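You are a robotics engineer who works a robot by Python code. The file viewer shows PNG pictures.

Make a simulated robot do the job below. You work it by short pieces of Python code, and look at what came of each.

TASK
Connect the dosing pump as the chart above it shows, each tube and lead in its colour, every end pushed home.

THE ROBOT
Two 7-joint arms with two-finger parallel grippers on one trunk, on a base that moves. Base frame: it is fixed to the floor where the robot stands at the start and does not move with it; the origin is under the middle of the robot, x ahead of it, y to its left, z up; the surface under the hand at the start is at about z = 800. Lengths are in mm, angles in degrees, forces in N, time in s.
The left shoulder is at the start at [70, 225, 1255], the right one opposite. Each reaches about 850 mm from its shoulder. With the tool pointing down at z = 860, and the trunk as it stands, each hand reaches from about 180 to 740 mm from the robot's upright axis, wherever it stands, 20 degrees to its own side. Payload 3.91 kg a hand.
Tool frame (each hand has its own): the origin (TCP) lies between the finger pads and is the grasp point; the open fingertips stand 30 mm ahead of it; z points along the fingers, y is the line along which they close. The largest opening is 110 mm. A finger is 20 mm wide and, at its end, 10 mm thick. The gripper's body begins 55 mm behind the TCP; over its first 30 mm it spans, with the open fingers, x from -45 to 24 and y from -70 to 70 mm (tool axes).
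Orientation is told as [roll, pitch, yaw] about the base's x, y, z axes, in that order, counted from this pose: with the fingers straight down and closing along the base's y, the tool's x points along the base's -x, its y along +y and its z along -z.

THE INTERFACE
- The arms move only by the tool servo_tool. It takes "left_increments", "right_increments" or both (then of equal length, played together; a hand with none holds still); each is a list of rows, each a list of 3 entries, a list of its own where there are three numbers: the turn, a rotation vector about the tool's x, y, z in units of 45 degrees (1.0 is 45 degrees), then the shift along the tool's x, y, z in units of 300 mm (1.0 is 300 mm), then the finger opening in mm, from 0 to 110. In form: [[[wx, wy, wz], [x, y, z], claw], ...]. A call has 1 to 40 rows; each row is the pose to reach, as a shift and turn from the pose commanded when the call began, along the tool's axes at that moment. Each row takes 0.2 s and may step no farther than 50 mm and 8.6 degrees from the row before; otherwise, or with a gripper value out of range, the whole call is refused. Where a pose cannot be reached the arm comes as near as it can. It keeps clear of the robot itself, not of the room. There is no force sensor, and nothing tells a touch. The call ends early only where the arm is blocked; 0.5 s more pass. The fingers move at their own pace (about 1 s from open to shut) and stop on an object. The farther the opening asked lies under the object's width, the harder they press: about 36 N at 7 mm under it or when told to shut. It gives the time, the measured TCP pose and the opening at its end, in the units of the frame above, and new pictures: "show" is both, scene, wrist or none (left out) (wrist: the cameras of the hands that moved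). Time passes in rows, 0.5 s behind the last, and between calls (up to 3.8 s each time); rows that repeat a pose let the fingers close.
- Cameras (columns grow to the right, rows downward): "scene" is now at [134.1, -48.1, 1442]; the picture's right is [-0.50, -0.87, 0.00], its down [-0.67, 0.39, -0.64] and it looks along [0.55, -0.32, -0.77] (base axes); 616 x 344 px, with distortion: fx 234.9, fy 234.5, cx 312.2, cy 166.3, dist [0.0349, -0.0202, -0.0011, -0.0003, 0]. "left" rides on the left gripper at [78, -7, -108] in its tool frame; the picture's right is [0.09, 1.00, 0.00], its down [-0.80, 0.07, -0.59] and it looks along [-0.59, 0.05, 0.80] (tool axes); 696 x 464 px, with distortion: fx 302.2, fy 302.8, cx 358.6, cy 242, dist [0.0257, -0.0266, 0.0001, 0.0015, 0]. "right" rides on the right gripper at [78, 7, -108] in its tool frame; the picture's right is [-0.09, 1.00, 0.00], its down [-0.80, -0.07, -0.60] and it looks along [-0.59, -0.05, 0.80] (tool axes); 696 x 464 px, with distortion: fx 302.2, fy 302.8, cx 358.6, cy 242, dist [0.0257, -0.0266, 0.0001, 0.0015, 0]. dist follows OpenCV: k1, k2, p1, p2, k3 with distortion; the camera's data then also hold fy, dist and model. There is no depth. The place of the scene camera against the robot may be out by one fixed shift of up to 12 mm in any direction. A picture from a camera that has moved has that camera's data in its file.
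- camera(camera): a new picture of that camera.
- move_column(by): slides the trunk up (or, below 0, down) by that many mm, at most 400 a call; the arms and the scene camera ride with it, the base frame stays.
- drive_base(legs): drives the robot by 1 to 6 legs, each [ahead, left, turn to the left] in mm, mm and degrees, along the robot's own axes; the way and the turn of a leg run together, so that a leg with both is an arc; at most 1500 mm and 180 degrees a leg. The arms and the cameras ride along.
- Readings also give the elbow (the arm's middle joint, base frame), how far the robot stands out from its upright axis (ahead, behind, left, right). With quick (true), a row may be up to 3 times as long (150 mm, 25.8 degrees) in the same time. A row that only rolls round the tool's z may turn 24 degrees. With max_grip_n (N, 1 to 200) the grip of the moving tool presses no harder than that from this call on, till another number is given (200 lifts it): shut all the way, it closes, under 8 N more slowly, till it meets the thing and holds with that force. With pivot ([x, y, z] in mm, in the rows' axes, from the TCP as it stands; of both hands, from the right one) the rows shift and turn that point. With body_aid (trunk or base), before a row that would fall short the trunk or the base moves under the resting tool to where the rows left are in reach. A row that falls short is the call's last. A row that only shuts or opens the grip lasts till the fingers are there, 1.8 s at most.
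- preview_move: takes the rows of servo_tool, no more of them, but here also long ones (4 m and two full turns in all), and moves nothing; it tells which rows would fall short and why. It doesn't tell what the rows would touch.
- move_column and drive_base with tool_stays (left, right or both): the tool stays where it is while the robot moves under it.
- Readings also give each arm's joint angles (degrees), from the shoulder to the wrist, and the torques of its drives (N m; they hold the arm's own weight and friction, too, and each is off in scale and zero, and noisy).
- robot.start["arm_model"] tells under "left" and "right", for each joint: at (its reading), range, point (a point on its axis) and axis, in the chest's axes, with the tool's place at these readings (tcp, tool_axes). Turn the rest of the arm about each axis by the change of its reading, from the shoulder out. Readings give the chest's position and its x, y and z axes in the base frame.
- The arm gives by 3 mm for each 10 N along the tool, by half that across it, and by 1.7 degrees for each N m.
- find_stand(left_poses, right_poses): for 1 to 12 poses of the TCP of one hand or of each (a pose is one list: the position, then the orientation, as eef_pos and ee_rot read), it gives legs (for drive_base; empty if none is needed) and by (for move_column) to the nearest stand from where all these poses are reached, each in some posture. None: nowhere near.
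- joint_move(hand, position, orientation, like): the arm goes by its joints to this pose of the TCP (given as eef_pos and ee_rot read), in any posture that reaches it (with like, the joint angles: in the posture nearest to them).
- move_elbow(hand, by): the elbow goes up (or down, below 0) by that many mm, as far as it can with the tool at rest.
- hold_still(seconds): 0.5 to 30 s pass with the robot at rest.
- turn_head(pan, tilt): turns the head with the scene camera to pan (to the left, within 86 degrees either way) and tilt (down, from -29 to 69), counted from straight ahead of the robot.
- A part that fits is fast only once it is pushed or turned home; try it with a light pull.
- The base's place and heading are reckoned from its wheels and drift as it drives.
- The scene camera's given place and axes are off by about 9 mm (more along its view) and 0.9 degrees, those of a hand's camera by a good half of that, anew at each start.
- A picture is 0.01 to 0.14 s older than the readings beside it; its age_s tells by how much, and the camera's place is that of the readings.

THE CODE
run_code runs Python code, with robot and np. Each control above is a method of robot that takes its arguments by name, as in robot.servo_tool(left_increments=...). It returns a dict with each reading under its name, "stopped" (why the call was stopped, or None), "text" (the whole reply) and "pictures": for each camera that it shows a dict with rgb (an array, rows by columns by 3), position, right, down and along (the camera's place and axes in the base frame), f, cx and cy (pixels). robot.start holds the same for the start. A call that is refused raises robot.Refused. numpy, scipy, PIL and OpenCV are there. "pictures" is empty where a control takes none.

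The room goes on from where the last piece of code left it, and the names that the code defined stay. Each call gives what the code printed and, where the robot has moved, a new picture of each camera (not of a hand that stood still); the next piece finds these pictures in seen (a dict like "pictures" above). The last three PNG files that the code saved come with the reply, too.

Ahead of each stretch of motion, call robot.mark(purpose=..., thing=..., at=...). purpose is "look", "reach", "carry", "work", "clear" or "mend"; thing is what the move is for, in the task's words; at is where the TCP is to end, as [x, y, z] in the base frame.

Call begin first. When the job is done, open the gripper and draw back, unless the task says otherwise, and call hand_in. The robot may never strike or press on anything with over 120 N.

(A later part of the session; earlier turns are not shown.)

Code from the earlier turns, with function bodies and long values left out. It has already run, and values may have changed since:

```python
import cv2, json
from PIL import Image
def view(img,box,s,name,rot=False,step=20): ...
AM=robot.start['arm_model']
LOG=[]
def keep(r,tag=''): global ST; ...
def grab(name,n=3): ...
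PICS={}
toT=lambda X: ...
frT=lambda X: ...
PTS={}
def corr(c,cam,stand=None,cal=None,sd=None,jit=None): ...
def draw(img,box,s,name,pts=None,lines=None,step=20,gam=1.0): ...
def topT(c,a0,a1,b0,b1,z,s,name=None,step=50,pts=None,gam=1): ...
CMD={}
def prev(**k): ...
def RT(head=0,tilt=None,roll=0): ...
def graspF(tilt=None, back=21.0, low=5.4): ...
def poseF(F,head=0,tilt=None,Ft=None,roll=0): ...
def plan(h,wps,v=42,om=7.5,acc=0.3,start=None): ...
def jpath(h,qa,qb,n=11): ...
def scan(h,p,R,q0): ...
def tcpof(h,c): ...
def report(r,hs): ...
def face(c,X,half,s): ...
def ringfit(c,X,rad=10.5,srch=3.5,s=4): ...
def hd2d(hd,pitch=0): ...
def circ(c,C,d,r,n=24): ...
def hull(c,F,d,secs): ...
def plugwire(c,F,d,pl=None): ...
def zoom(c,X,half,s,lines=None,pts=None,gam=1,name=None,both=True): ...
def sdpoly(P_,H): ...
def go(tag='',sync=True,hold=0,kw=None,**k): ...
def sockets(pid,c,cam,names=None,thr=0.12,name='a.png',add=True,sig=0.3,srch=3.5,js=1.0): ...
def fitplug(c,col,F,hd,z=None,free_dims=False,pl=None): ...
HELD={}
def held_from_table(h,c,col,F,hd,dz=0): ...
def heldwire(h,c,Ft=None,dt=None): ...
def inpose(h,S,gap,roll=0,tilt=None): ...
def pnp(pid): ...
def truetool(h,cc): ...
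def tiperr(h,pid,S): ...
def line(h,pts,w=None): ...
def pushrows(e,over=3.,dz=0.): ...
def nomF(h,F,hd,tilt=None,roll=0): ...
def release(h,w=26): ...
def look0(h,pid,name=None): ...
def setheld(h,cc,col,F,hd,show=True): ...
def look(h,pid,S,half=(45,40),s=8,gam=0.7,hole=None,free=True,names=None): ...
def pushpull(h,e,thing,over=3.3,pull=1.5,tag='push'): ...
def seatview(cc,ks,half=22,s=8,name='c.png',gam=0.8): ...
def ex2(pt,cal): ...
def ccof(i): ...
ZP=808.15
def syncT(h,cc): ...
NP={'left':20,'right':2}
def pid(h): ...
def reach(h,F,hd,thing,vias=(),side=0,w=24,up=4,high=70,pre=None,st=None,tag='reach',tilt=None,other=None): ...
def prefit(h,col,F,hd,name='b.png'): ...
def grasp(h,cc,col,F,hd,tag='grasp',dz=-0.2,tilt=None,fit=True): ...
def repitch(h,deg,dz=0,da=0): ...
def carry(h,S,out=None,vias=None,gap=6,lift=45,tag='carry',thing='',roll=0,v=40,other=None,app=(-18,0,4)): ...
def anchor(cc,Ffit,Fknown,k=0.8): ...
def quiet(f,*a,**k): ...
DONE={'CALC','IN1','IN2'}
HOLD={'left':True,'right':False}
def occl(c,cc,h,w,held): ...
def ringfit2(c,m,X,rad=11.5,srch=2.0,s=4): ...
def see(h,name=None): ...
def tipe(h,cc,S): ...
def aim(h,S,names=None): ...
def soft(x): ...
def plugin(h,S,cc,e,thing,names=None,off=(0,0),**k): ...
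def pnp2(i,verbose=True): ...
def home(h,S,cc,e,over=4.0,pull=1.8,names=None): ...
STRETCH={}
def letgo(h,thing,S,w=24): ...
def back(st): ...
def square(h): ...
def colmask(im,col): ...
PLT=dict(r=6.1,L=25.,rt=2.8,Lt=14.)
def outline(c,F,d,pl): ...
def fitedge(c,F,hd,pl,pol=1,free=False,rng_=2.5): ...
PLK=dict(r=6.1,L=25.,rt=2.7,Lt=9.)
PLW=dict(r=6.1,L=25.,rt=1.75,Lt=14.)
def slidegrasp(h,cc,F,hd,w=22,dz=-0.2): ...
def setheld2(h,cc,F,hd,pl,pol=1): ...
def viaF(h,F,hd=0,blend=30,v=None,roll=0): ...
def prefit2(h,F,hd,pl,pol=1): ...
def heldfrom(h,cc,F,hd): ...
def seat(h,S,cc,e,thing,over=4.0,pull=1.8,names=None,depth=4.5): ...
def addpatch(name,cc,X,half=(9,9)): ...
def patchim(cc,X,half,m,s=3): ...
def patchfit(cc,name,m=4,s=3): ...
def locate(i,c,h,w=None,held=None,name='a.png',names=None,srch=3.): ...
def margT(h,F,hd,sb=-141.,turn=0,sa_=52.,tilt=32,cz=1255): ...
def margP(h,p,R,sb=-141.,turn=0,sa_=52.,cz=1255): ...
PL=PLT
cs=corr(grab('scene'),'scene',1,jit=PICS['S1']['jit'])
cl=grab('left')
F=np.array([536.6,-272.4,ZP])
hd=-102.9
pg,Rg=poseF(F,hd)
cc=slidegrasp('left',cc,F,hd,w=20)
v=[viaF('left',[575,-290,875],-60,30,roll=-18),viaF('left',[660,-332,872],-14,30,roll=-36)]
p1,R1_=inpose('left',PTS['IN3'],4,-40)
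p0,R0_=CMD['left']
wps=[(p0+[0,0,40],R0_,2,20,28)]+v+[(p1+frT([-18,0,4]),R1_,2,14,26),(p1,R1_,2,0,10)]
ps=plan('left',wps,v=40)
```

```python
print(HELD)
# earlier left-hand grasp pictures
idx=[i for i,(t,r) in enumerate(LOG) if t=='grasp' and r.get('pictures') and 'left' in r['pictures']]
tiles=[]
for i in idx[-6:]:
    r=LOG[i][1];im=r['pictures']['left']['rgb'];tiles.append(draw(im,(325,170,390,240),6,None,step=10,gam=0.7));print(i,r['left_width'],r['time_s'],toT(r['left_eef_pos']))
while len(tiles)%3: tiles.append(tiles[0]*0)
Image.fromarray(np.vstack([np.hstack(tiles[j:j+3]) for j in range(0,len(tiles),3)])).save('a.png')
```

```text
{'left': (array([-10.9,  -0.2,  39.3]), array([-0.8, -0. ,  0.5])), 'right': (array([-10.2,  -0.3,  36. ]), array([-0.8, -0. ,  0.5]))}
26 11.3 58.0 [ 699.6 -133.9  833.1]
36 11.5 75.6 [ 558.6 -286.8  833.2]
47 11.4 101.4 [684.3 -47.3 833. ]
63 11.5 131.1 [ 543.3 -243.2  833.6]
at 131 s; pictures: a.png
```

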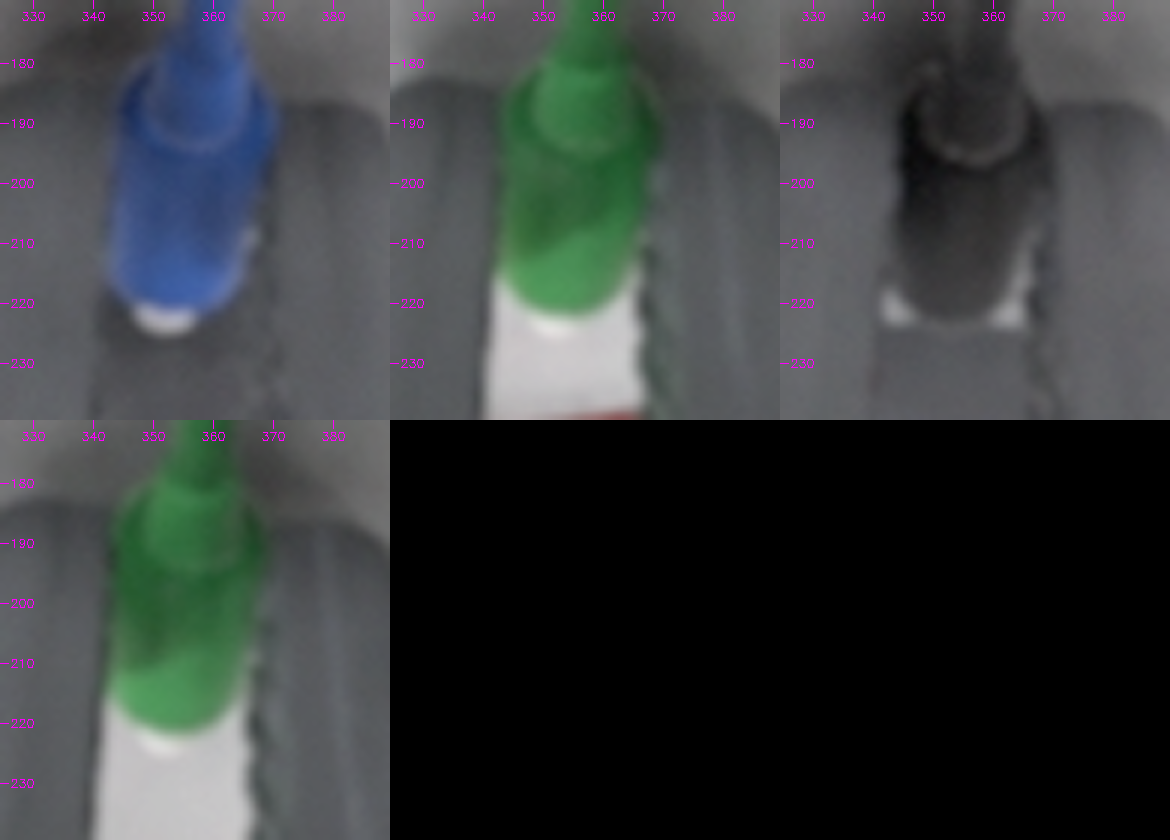

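```python
for i,d in PICS.items():
    if d['cam'] in('left','right') and d.get('stand')==1:
        try: c_=ccof(i)
        except Exception: continue
        p,R=truetool(d['cam'],c_)
        for k in DONE:
            Ft=(PTS[k]-p)@R
            if np.linalg.norm(Ft-[-10.7,0,36.5])<4.5: print(i,k,np.round(Ft,2).tolist(),'n',np.round(frT([1,0,0])@R,3).tolist(),len(d['obs']))
```

```text
L6 CALC [-9.82, -0.34, 34.74] n [-0.85, 0.003, 0.526] 3
L7 CALC [-9.83, -0.32, 34.69] n [-0.846, 0.003, 0.533] 3
L12 IN1 [-10.54, -0.27, 36.73] n [-0.857, 0.003, 0.515] 6
L13 IN1 [-10.57, -0.33, 36.71] n [-0.854, 0.004, 0.52] 6
R9 IN2 [-10.23, -0.01, 37.76] n [-0.833, -0.0, 0.553] 7
R10 IN2 [-10.26, 0.02, 37.69] n [-0.827, 0.0, 0.563] 7
L29 ALK [-9.16, -0.27, 36.7] n [-0.852, 0.0, 0.524] 1
L30 ALK [-9.14, -0.31, 36.59] n [-0.848, -0.0, 0.53] 1
L31 ALK [-9.34, -0.3, 36.76] n [-0.845, -0.004, 0.535] 1
L37 MAG [-10.66, -0.12, 37.82] n [-0.853, 0.002, 0.523] 5
L38 MAG [-10.69, -0.13, 37.79] n [-0.848, 0.001, 0.529] 5
R20 POWER [-10.04, -0.34, 36.0] n [-0.845, -0.002, 0.535] 10
R21 POWER [-10.18, -0.34, 36.02] n [-0.838, 0.001, 0.545] 10
L48 SUPPLY [-11.02, -0.48, 37.03] n [-0.859, 0.006, 0.512] 2
L49 SUPPLY [-10.96, -0.47, 36.88] n [-0.852, 0.003, 0.523] 2
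at 131 s; pictures: none, as the robot has not moved
```

```python
d=np.array([-0.843,-0.005,0.538]);HELD['left']=(np.array([-10.6,-0.2,37.8]),d/np.linalg.norm(d))
v=[viaF('left',[575,-290,875],-60,30,roll=-18),viaF('left',[660,-332,872],-14,30,roll=-36)]
r=carry('left','IN3',vias=v,gap=4,lift=40,thing='green tube to IN 3',roll=-40)
cc,e=aim('left','IN3')
```

```text
carry rows 20
stopped None t 135.6 chest z 1254.9
left tcpT [ 695.6 -324.7  878.3] act-cmd [0.94, 1.5, -0.74] rot [-0.03, -0.03, -0.1] read-cam [-1.  -0.7 -1.6] w 11.5 q [53, -5, -67, 47, -23, -23, 109]
  | left joints allow a turn about the tool's z of: [360.0, -70.0]
pnp L54 shift [-1.14, -1.17, -0.4] rot [-0.02, -0.23, 0.0] {'IN3': 0.33, 'OUT3': 0.08, 'IN4': 0.17, 'OUT4': 0.04, 'SENSOR': 0.77, 'A': 0.36, 'B': 0.17, 'C': 0.16, 'D': 0.31}
socket-tip IN3 [3.98, -0.17, 0.41] socket-F [17.98, -0.25, 0.51] yaw -0.3 pitch 0.4 n 9
at 136 s; pictures: scene, left, a.png, b.png
```

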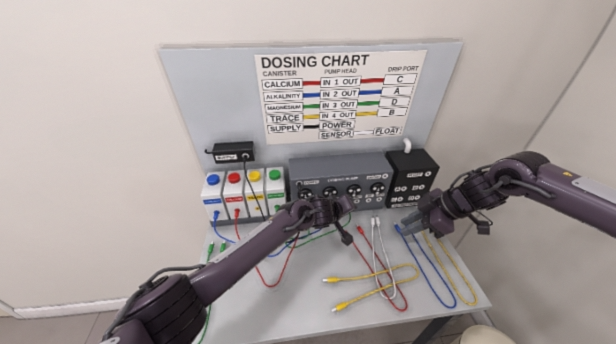

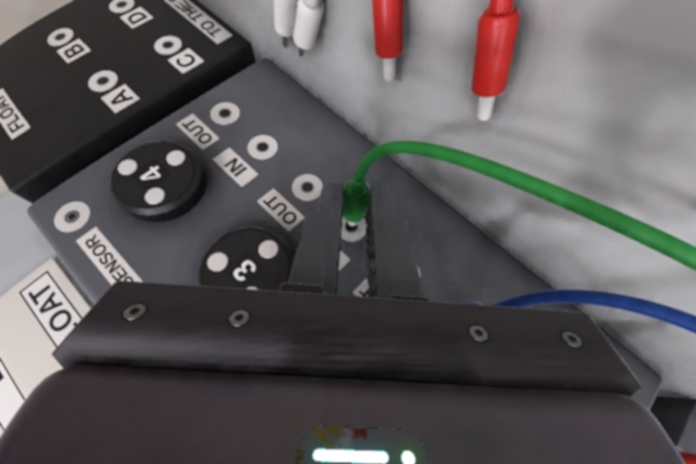

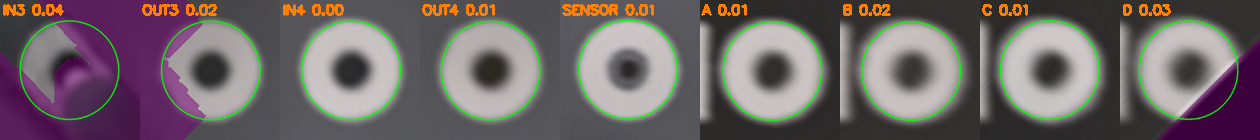

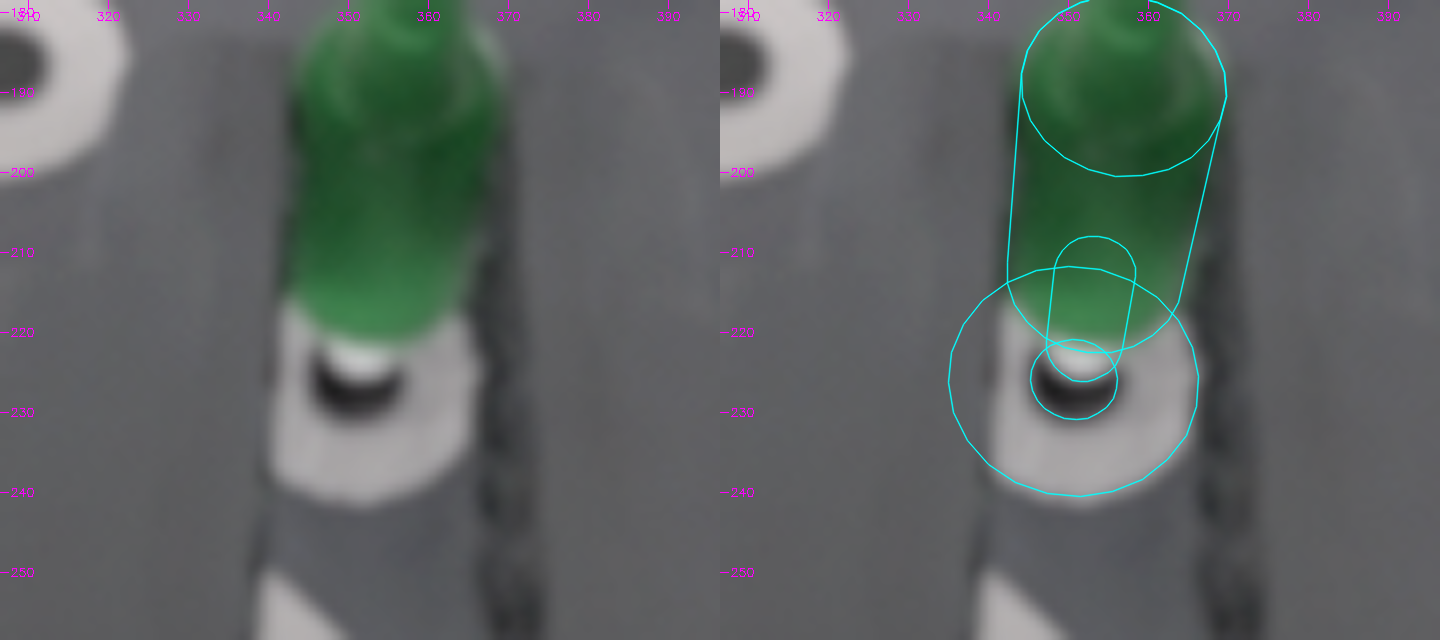

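```python
cc,e,ok=quiet(plugin,'left','IN3',cc,e,'green tube into IN 3');print(ok)
```

```text
socket-tip IN3 [0.47, 0.5, 0.21] socket-F [14.47, 0.41, 0.34] yaw -0.4 pitch 0.5 n 8
MOUTH [0.47, 0.5, 0.21]
socket-tip IN3 [-3.29, -0.41, -0.59] socket-F [10.71, -0.5, -0.45] yaw -0.4 pitch 0.6 n 8
ENTERED gap 10.71 give 1.23
socket-tip IN3 [-12.17, 0.16, 0.24] socket-F [1.83, -0.06, 0.21] yaw -0.9 pitch -0.1 n 7
PUSHED gap 1.83 give 5.42
NOT SEATED? stopping
False
at 139 s; pictures: scene, left, c.png, a.png, b.png
```

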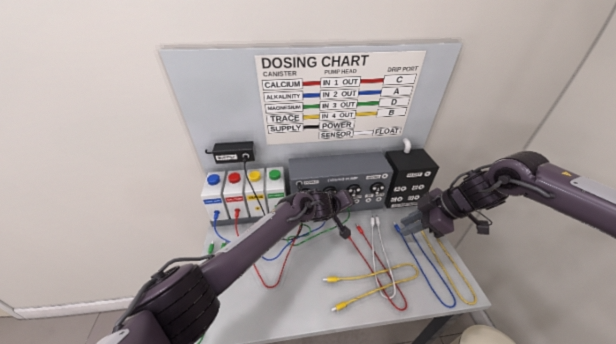

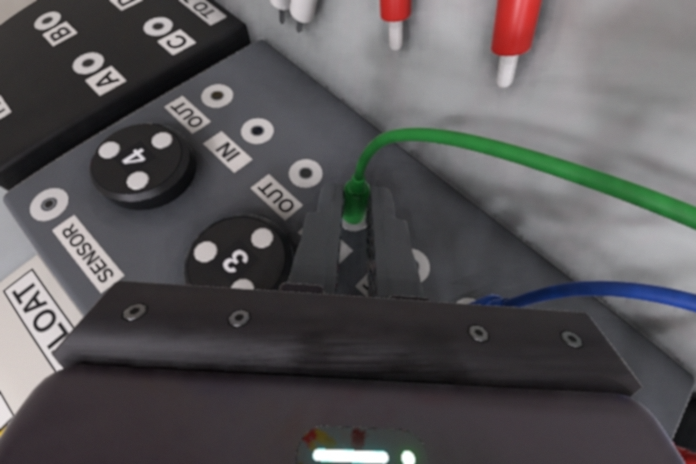

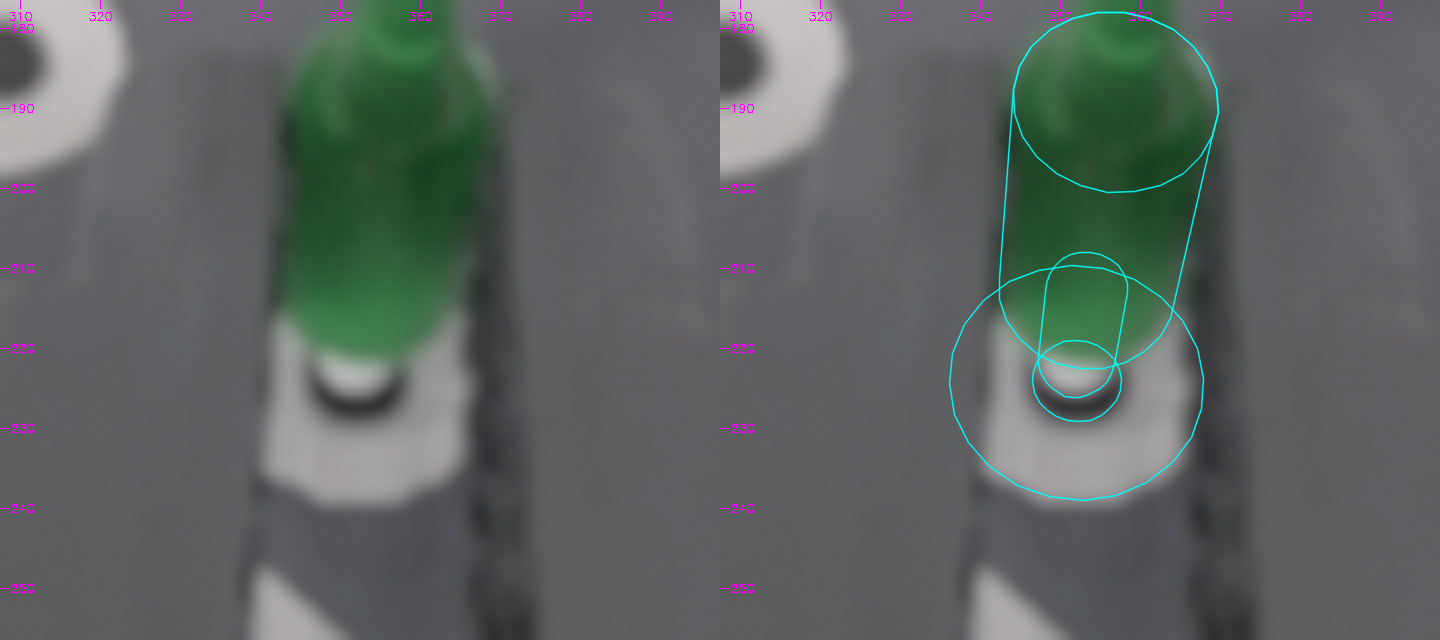

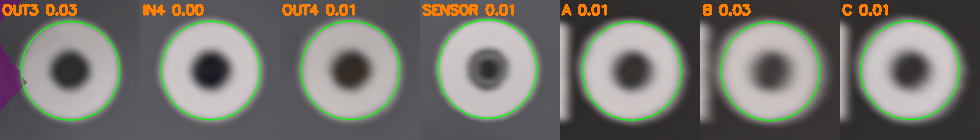

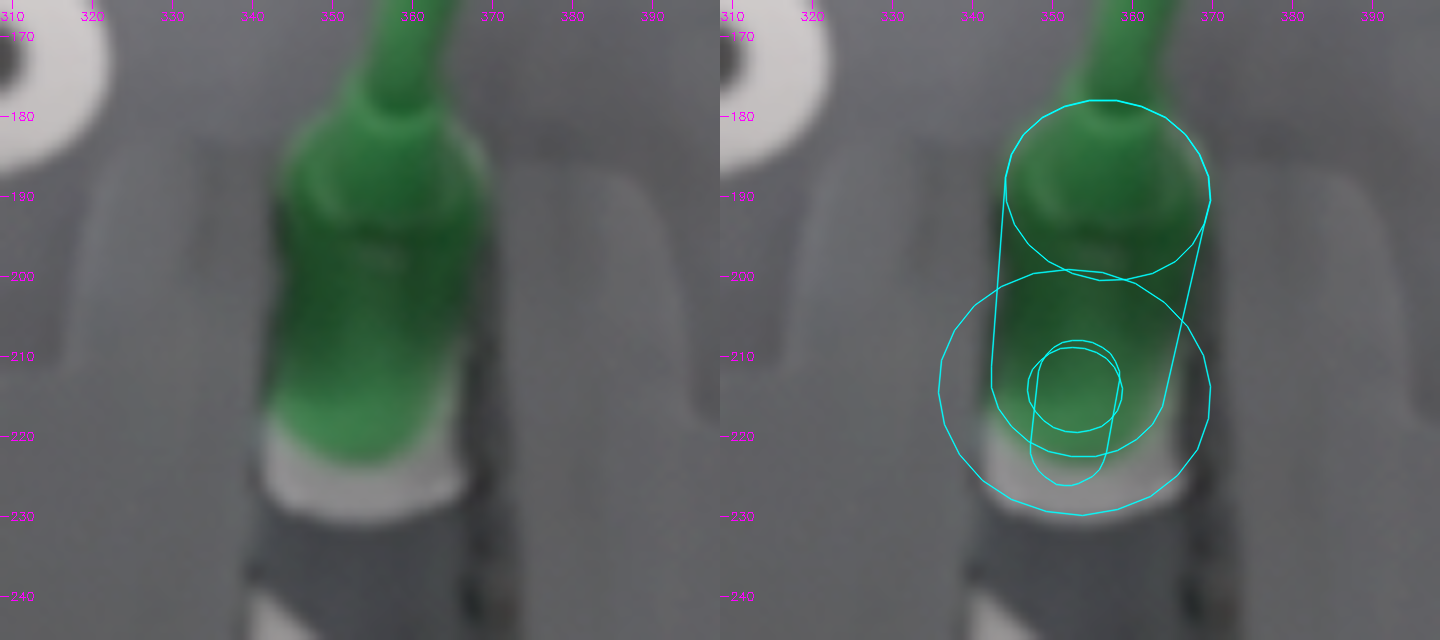

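```python
tiles=[]
for i in ['L12','L13','L37','L38','L29','L%d'%NP['left']]:
    im=PICS[i]['c']['rgb'];t=draw(im,(335,200,375,240),10,None,step=10,gam=0.7);cv2.putText(t,i,(300,380),0,.8,(255,128,0),2);tiles.append(t)
Image.fromarray(np.vstack([np.hstack(tiles[j:j+3]) for j in range(0,len(tiles),3)])).save('a.png')
cs=corr(grab('scene'),'scene',1,jit=PICS['S1']['jit'])
view(cs['rgb'],(190,160,400,300),6,'b.png')
cr=grab('right');Image.fromarray(cr['rgb']).save('c.png')
```

```text
at 139 s; pictures: a.png, b.png, c.png
```

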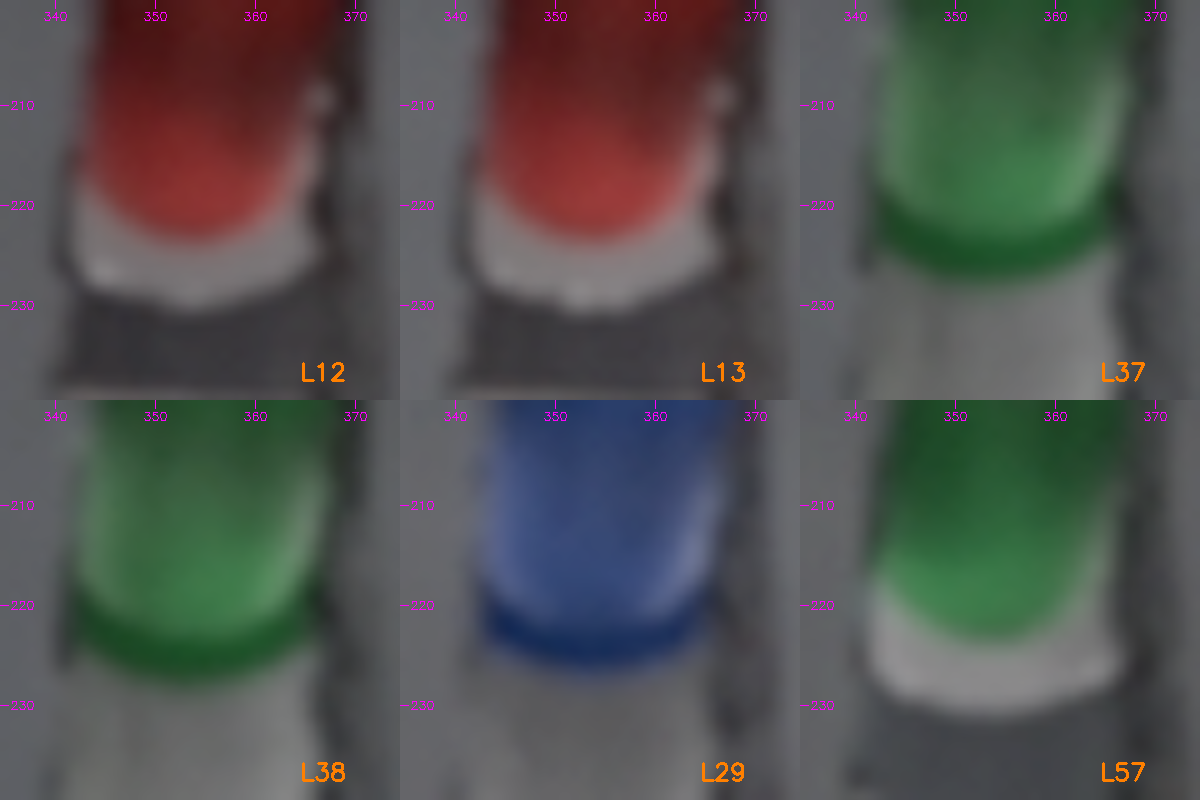

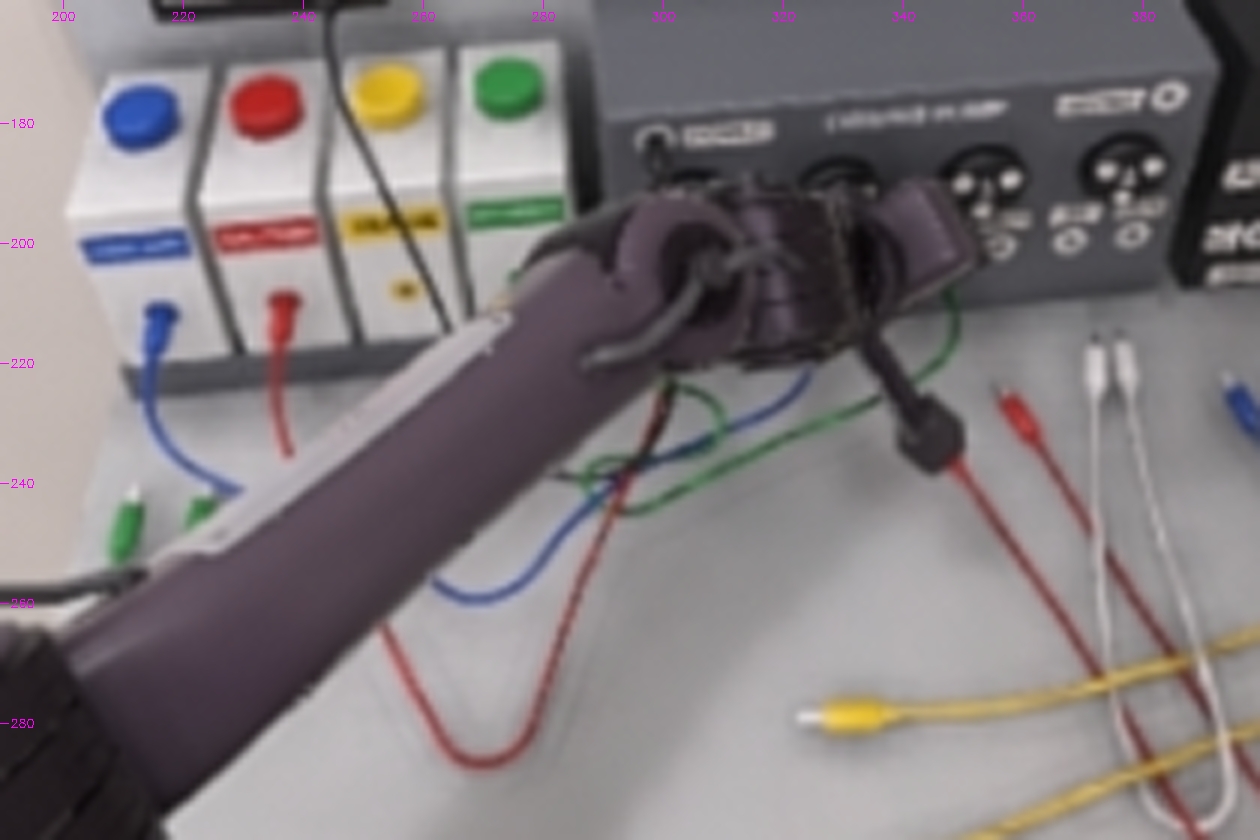

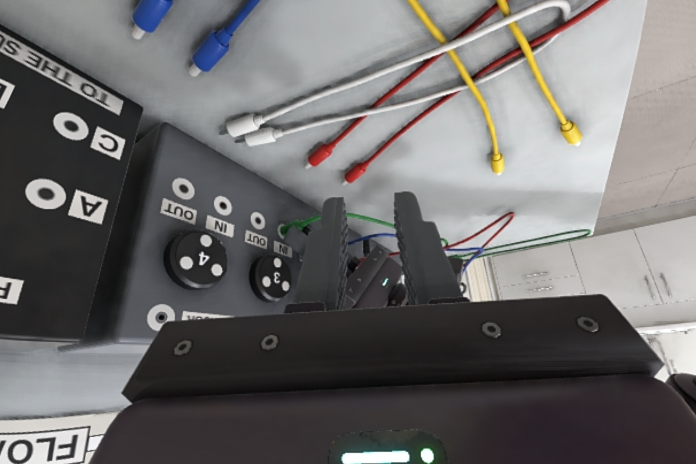

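```python
cR=see('right',name=None)
n=frT([1,0,0])
zoom(cR,PTS['IN3']-n*10,(25,22),14,plugwire(cR,PTS['IN3'],n)[:2]+[circ(cR,PTS['IN3'],n,9.5)],gam=0.6,name='a.png')
```

```text
pnp R26 shift [0.49, 2.07, 1.49] rot [0.04, 0.13, 0.03] {'OUT3': 0.06, 'IN4': 0.04, 'OUT4': 0.1, 'SENSOR': 1.41, 'A': 0.17, 'C': 0.08}
R26 true-cmd [-0.9, -0.02, 0.22]
at 139 s; pictures: a.png
```

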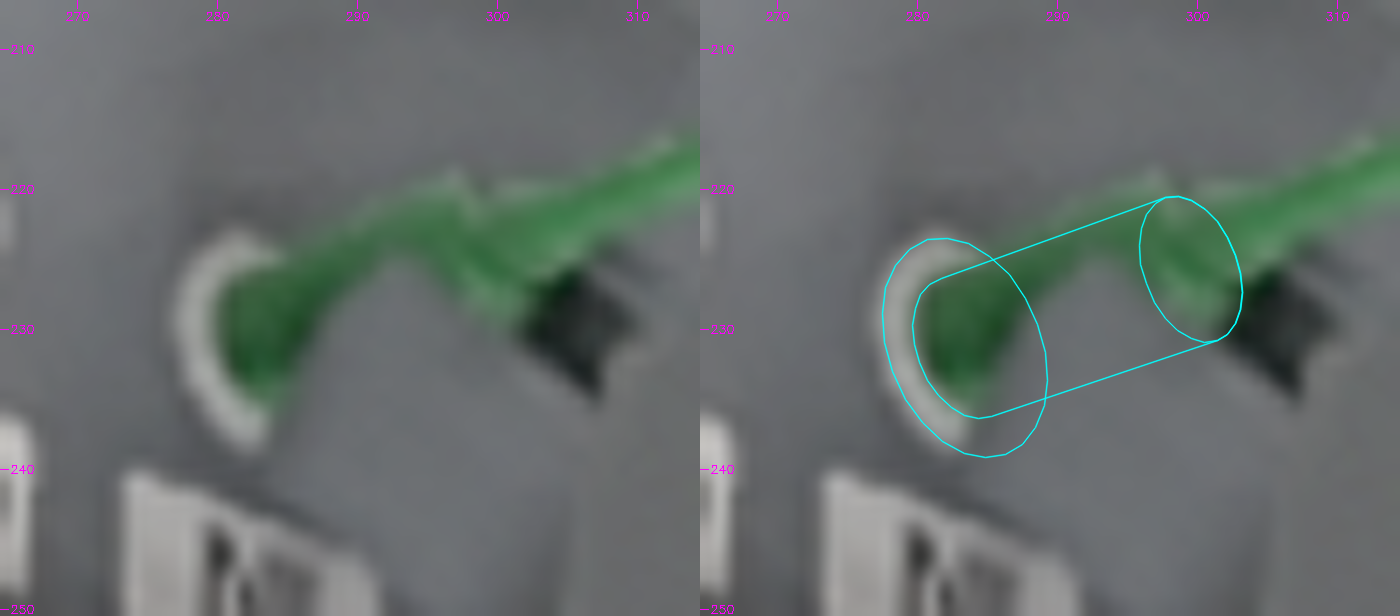

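```python
def finish(h,S,extra=2.0,pull=1.8):
    cc,e0=aim(h,S);e1=e0
    if extra:
        go('push',sync=False,hold=1,**{h:line(h,[[extra,0,0]])});cc,e1=aim(h,S)
    give=toT(CMD[h][0]-truetool(h,cc)[0])[0];print('PUSHED gap %.2f (was %.2f) give %.2f'%(e1[0]+PL['Lt'],e0[0]+PL['Lt'],give))
    go('pull',sync=False,hold=1,**{h:line(h,[[-give*.7,0,0],[-give-pull,0,0]])})
    cc,e2=aim(h,S);STRETCH[h]=toT(truetool(h,cc)[0]-CMD[h][0])[0]
    print('PULLED gap %.2f moved %.2f stretch %.2f'%(e2[0]+PL['Lt'],e2[0]-e1[0],STRETCH[h]));return cc,e2
cc,e=quiet(finish,'left','IN3')
cR=see('right',name=None)
zoom(cR,PTS['IN3']-n*10,(25,22),14,plugwire(cR,PTS['IN3'],n)[:2]+[circ(cR,PTS['IN3'],n,9.5)],gam=0.6,name='a.png')
```

```text
socket-tip IN3 [-12.16, 0.15, 0.25] socket-F [1.84, -0.06, 0.22] yaw -0.9 pitch -0.1 n 7
socket-tip IN3 [-12.23, 0.24, 0.32] socket-F [1.77, 0.0, 0.25] yaw -1.0 pitch -0.3 n 7
PUSHED gap 1.77 (was 1.84) give 7.28
socket-tip IN3 [-12.23, -0.02, 0.02] socket-F [1.77, -0.14, 0.11] yaw -0.5 pitch 0.4 n 7
PULLED gap 1.77 moved -0.00 stretch 1.42
pnp R27 shift [0.54, 1.03, 2.19] rot [0.0, 0.06, -0.02] {'OUT3': 0.05, 'IN4': 0.05, 'OUT4': 0.11, 'SENSOR': 1.23, 'A': 0.2, 'C': 0.1}
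R27 true-cmd [1.06, -0.51, -0.32]
at 140 s; pictures: scene, b.png, a.png
```

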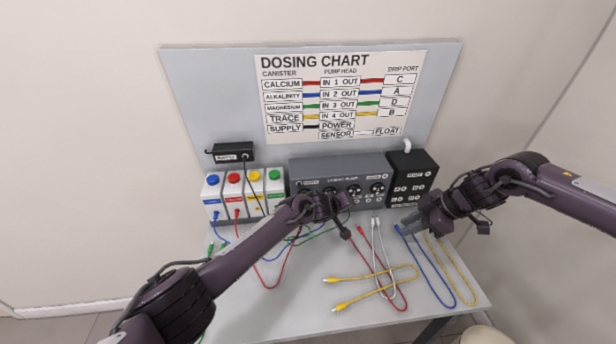

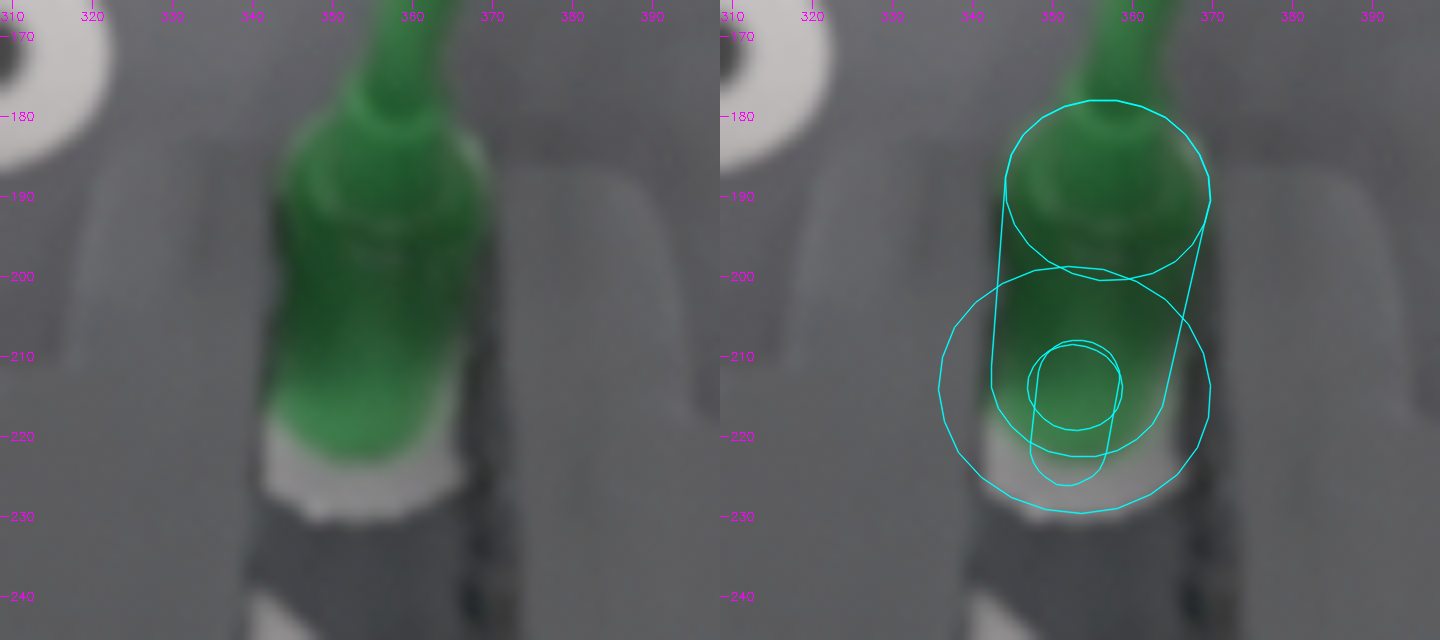

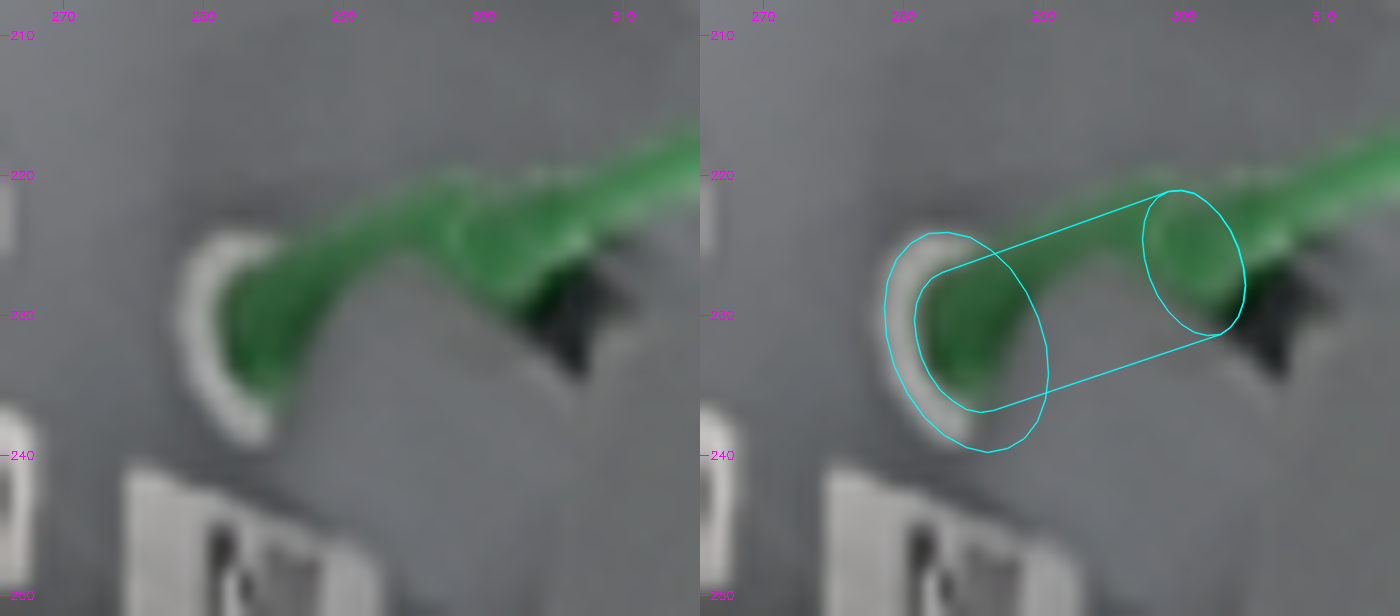

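```python
view(cR['rgb'],(380,0,620,180),6,'a.png')
topT(cR,400,730,-540,-200,806,3,'b.png')
```

```text
at 140 s; pictures: a.png, b.png
```

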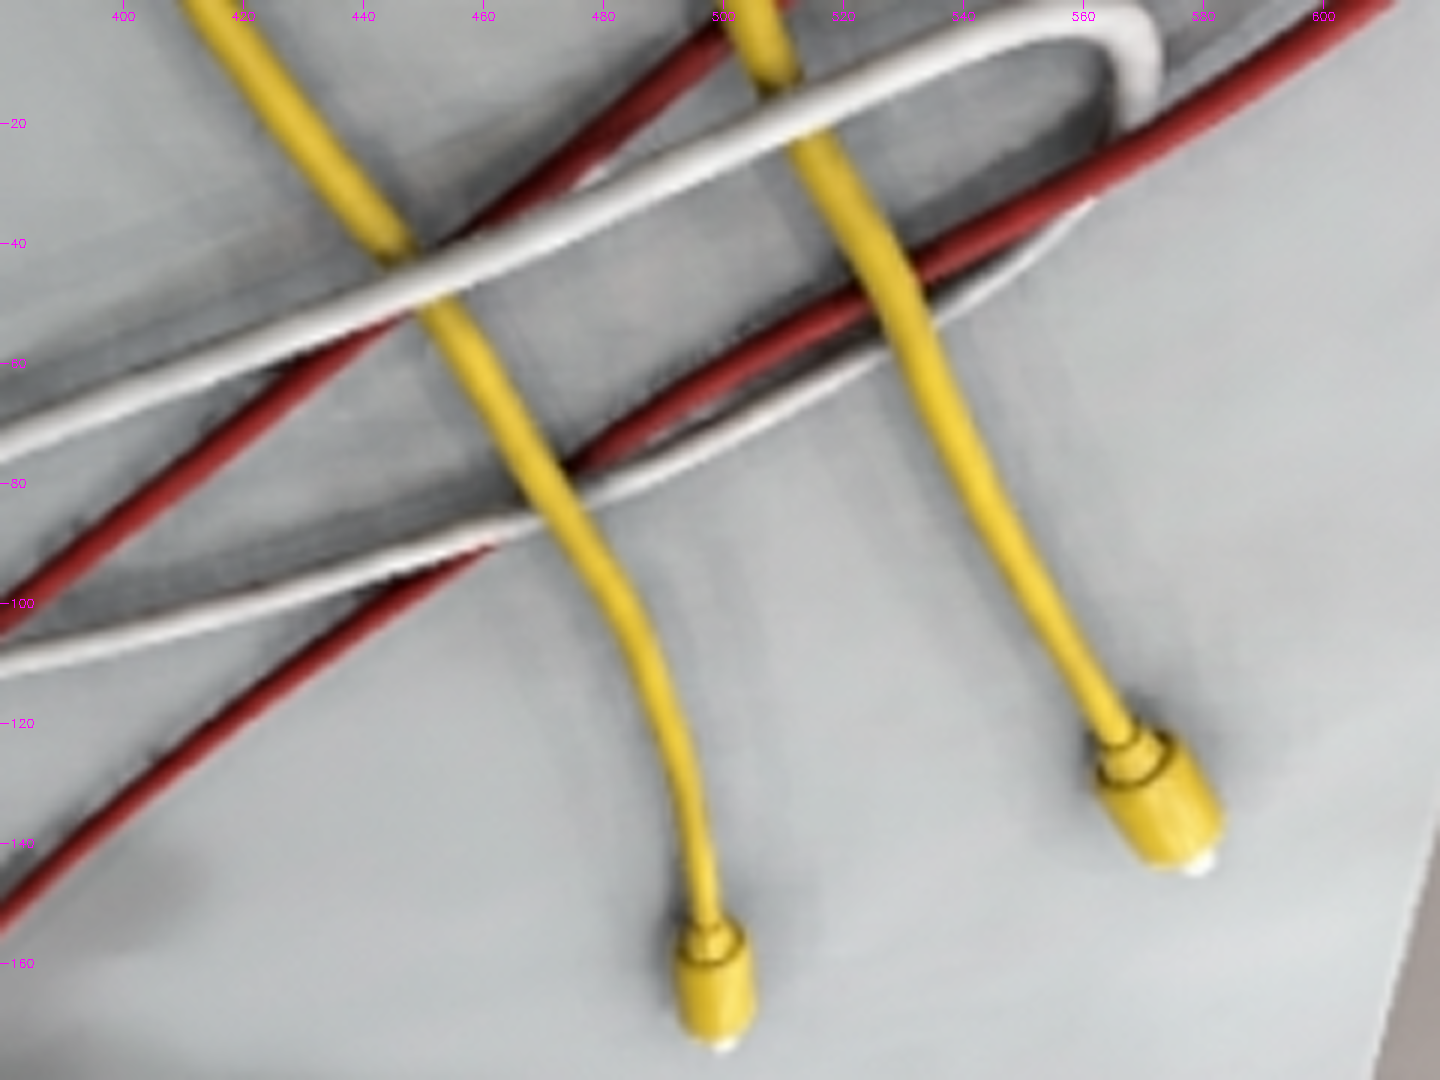

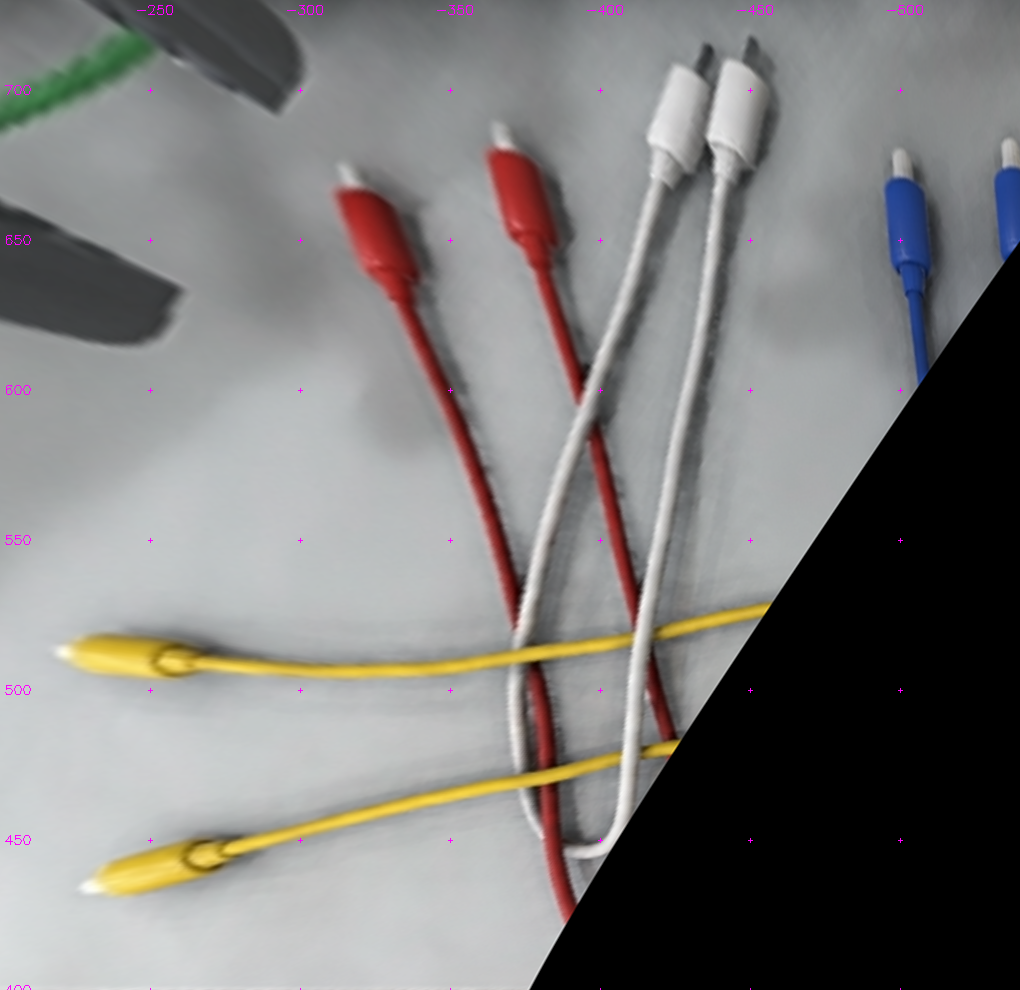

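```python
o=fitplug(cR,'yellow',[512,-239,ZP],85);print(o)
o1=fitplug(cR,'yellow',[440,-248,ZP],105);print(o1)
o2=fitplug(ccof('L53'),'yellow',[440,-248,ZP],105);print(o2)
zoom(cR,frT(o[0]),(30,30),10,plugwire(cR,frT(o[0]),hd2d(o[1])),name='b.png',gam=0.7)
print('pick',margT('right',[512,-239,ZP],85))
d=np.array([-0.843,0,0.538]);HELD['right']=(np.array([-10.6,0,37.]),d/np.linalg.norm(d))
for roll in(0,10,20,30,40):
    p,R=inpose('right',PTS['TRACE'],-14,roll);print(roll,margP('right',p,R),margP('right',p,R,turn=15))
print(ST['right_joint angles'],AM['right']['range'])
```

```text
(array([ 512. , -236.7,  808.1]), 84.9, 0.077, array([ 6.1, 25. ]))
(array([ 438.5, -246.1,  808.1]), 105.1, 0.086, array([ 6.1, 25. ]))
(array([ 439.1, -248.7,  808.1]), 105.3, 0.156, array([ 6.1, 25. ]))
pick (36, [61, 51, -88, 95, -48, 4, 42])
0 (13, [56, -10, -55, 44, -29, -62, 81]) (33, [54, 12, -54, 63, -51, -64, 109])
10 (19, [64, -4, -71, 46, -44, -42, 111]) (37, [51, 18, -53, 69, -47, -56, 111])
20 (26, [61, 3, -69, 54, -40, -36, 113]) (42, [47, 23, -52, 74, -42, -47, 112])
30 (30, [57, 7, -67, 58, -35, -28, 113]) (49, [48, 30, -59, 78, -35, -34, 119])
40 (34, [53, 11, -65, 60, -30, -20, 113]) (53, [39, 30, -48, 79, -30, -27, 113])
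[78.7, 74.7, -88.9, 95.2, -56.1, 17.2, 50.8] [[-66.0, 170.0], [-23.0, 147.0], [-147.0, 147.0], [2.0, 144.0], [-84.0, 84.0], [-115.0, 115.0], [-172.0, 172.0]]
at 140 s; pictures: b.png
```

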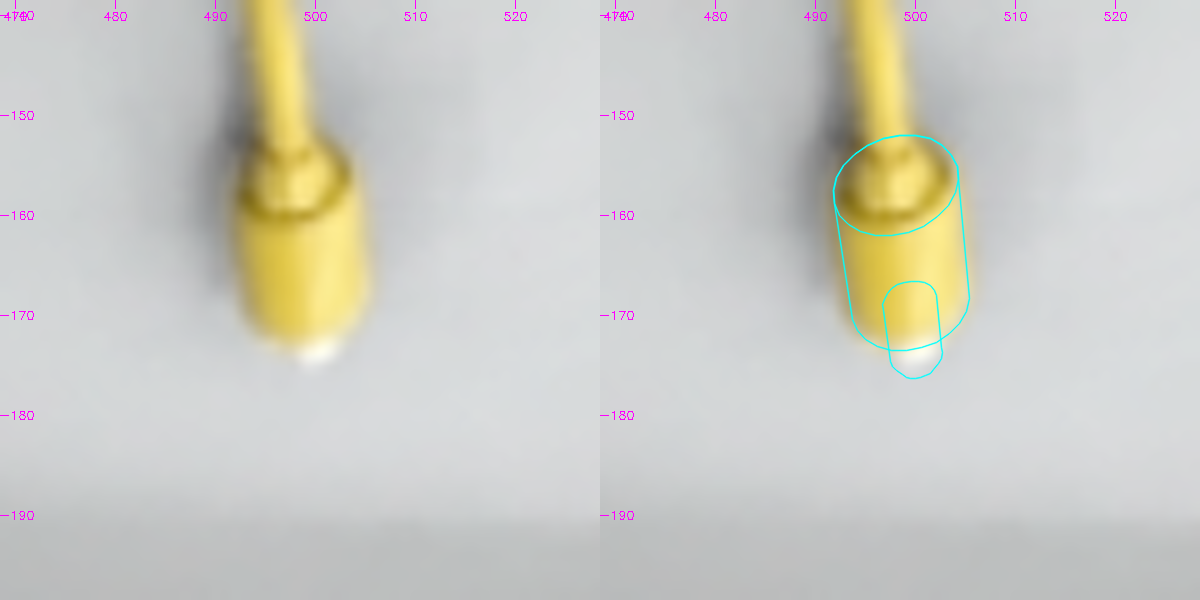

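```python
pre,st=letgo('left','green tube','IN3')
R_=st[1]
wl=[(st[0]+frT([-22,18,24]),R_,24,15,20),(frT([610,-220,985]),RT(-8,32,-22),24,50),(frT([560,0,1000]),RT(-15,32,-5),24,60),(frT([560,150,965]),RT(-22,32,0),24)]
psl=pre+plan('left',wl,start=st)
F=np.array([512,-238,ZP]);hd=85
pg,Rg=poseF(F,hd)
psr=plan('right',[(pg+frT([5,-30,70]),Rg,24,30),(pg+[0,0,4],Rg,24,0,22)])
n0=len(psl)-len(psr)+2
psr=[(CMD['right'][0],CMD['right'][1],24)]*n0+psr
print(len(psl),len(psr),n0)
for a_,b_ in zip(psl+[psl[-1]]*5,psr): print(toT(a_[0]),toT(b_[0]),round(np.linalg.norm(a_[0]-b_[0])))
print(prev(left=psl+[psl[-1]]*2,right=psr)['text'])
```

```text
19 21 11
[ 710.9 -326.2  878.6] [ 561.7 -464.9  957.6] 218
[ 710.9 -326.2  878.6] [ 561.7 -464.9  957.6] 218
[ 705.6 -321.9  884.4] [ 561.7 -464.9  957.6] 216
[ 694.6 -312.8  896.4] [ 561.7 -464.9  957.6] 211
[ 678.9 -297.   913.1] [ 561.7 -464.9  957.6] 210
[ 657.9 -273.6  934.9] [ 561.7 -464.9  957.6] 215
[ 636.  -249.   957.8] [ 561.7 -464.9  957.6] 228
[ 616.3 -219.9  976.8] [ 561.7 -464.9  957.6] 252
[ 602.2 -184.   987. ] [ 561.7 -464.9  957.6] 285
[ 593.  -145.1  990.1] [ 561.7 -464.9  957.6] 323
[ 584.1 -106.   992.8] [ 561.7 -464.9  957.6] 361
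[575.2 -67.  995.4] [ 559.4 -456.7  954.9] 392
[567.2 -27.7 996.9] [ 554.3 -438.3  949. ] 414
[562.1  11.9 994.4] [ 546.2 -409.5  939.8] 425
[560.1  51.4 987.9] [ 536.1 -373.3  928.2] 430
[560.   90.3 978.9] [ 525.8 -336.7  916.4] 433
[560.  121.4 971.7] [ 516.9 -304.   902.1] 433
[560.  141.3 967. ] [ 513.  -286.7  881.8] 439
[560. 150. 965.] [ 511.4 -277.8  862.8] 443
[560. 150. 965.] [ 510.1 -270.   845.5] 439
[560. 150. 965.] [ 509.5 -266.3  837.5] 438
every row is in reach
at 140 s; pictures: scene
```

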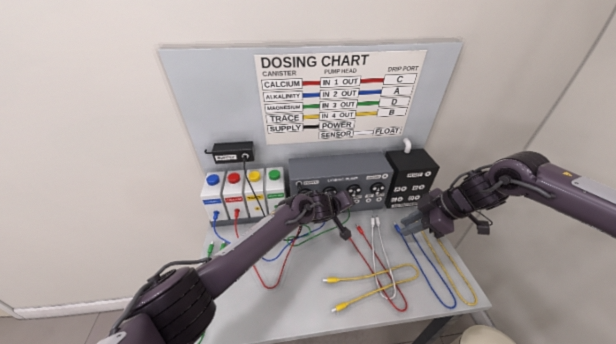

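```python
wl=[(st[0]+frT([-24,16,22]),R_,24,15,20),(frT([600,-255,960]),RT(-6,32,-28),24,50),(frT([560,-20,1000]),RT(-15,32,-5),24,60),(frT([560,150,965]),RT(-22,32,0),24)]
psl=pre+plan('left',wl,start=st)
psr=plan('right',[(pg+frT([5,-30,70]),Rg,24,30),(pg+[0,0,4],Rg,24,0,22)])
n0=len(psl)-len(psr)+2
psr=[(CMD['right'][0],CMD['right'][1],24)]*n0+psr
k=8
robot.mark(purpose="reach",thing="yellow tube, far end (left hand lets go of the green tube and draws back)",at=pg.tolist())
r=go('reach',sync=False,left=psl,right=psr)
cL=see('left');cc,F,hd=prefit('right','yellow',F,hd)
```

```text
reach rows 21
stopped None t 145.5 chest z 1255.6
left tcpT [561.6 152.6 963.4] act-cmd [1.63, 2.62, -1.56] rot [-0.41, -0.05, 0.07] read-cam [-0.8 -1.6  0.1] w 23.7 q [47, 75, -55, 114, -55, -17, 95]
right tcpT [ 509.1 -267.   836.3] act-cmd [-0.44, -0.67, -1.19] rot [-0.21, -0.01, -0.13] read-cam [ 0.1 -0.  -1.8] w 24.1 q [65, 52, -93, 96, -46, 5, 44]
  | left joints allow a turn about the tool's z of: [270.0, -80.0]
  | right joints allow a turn about the tool's z of: [140.0, -240.0]
pnp L61 shift [-0.5, -0.22, -0.29] rot [-0.07, 0.02, -0.06] {'TRACE': 0.0, 'OUT1': 0.1, 'OUT2': 0.1, 'OUT3': 0.22}
L61 true-cmd [1.07, 2.22, -1.85]
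R28 true-cmd [-0.34, 0.77, 0.04]
plug (array([ 513.6, -235.8,  808.1]), 84.6, 0.08)
at 146 s; pictures: scene, right, left, b.png
```

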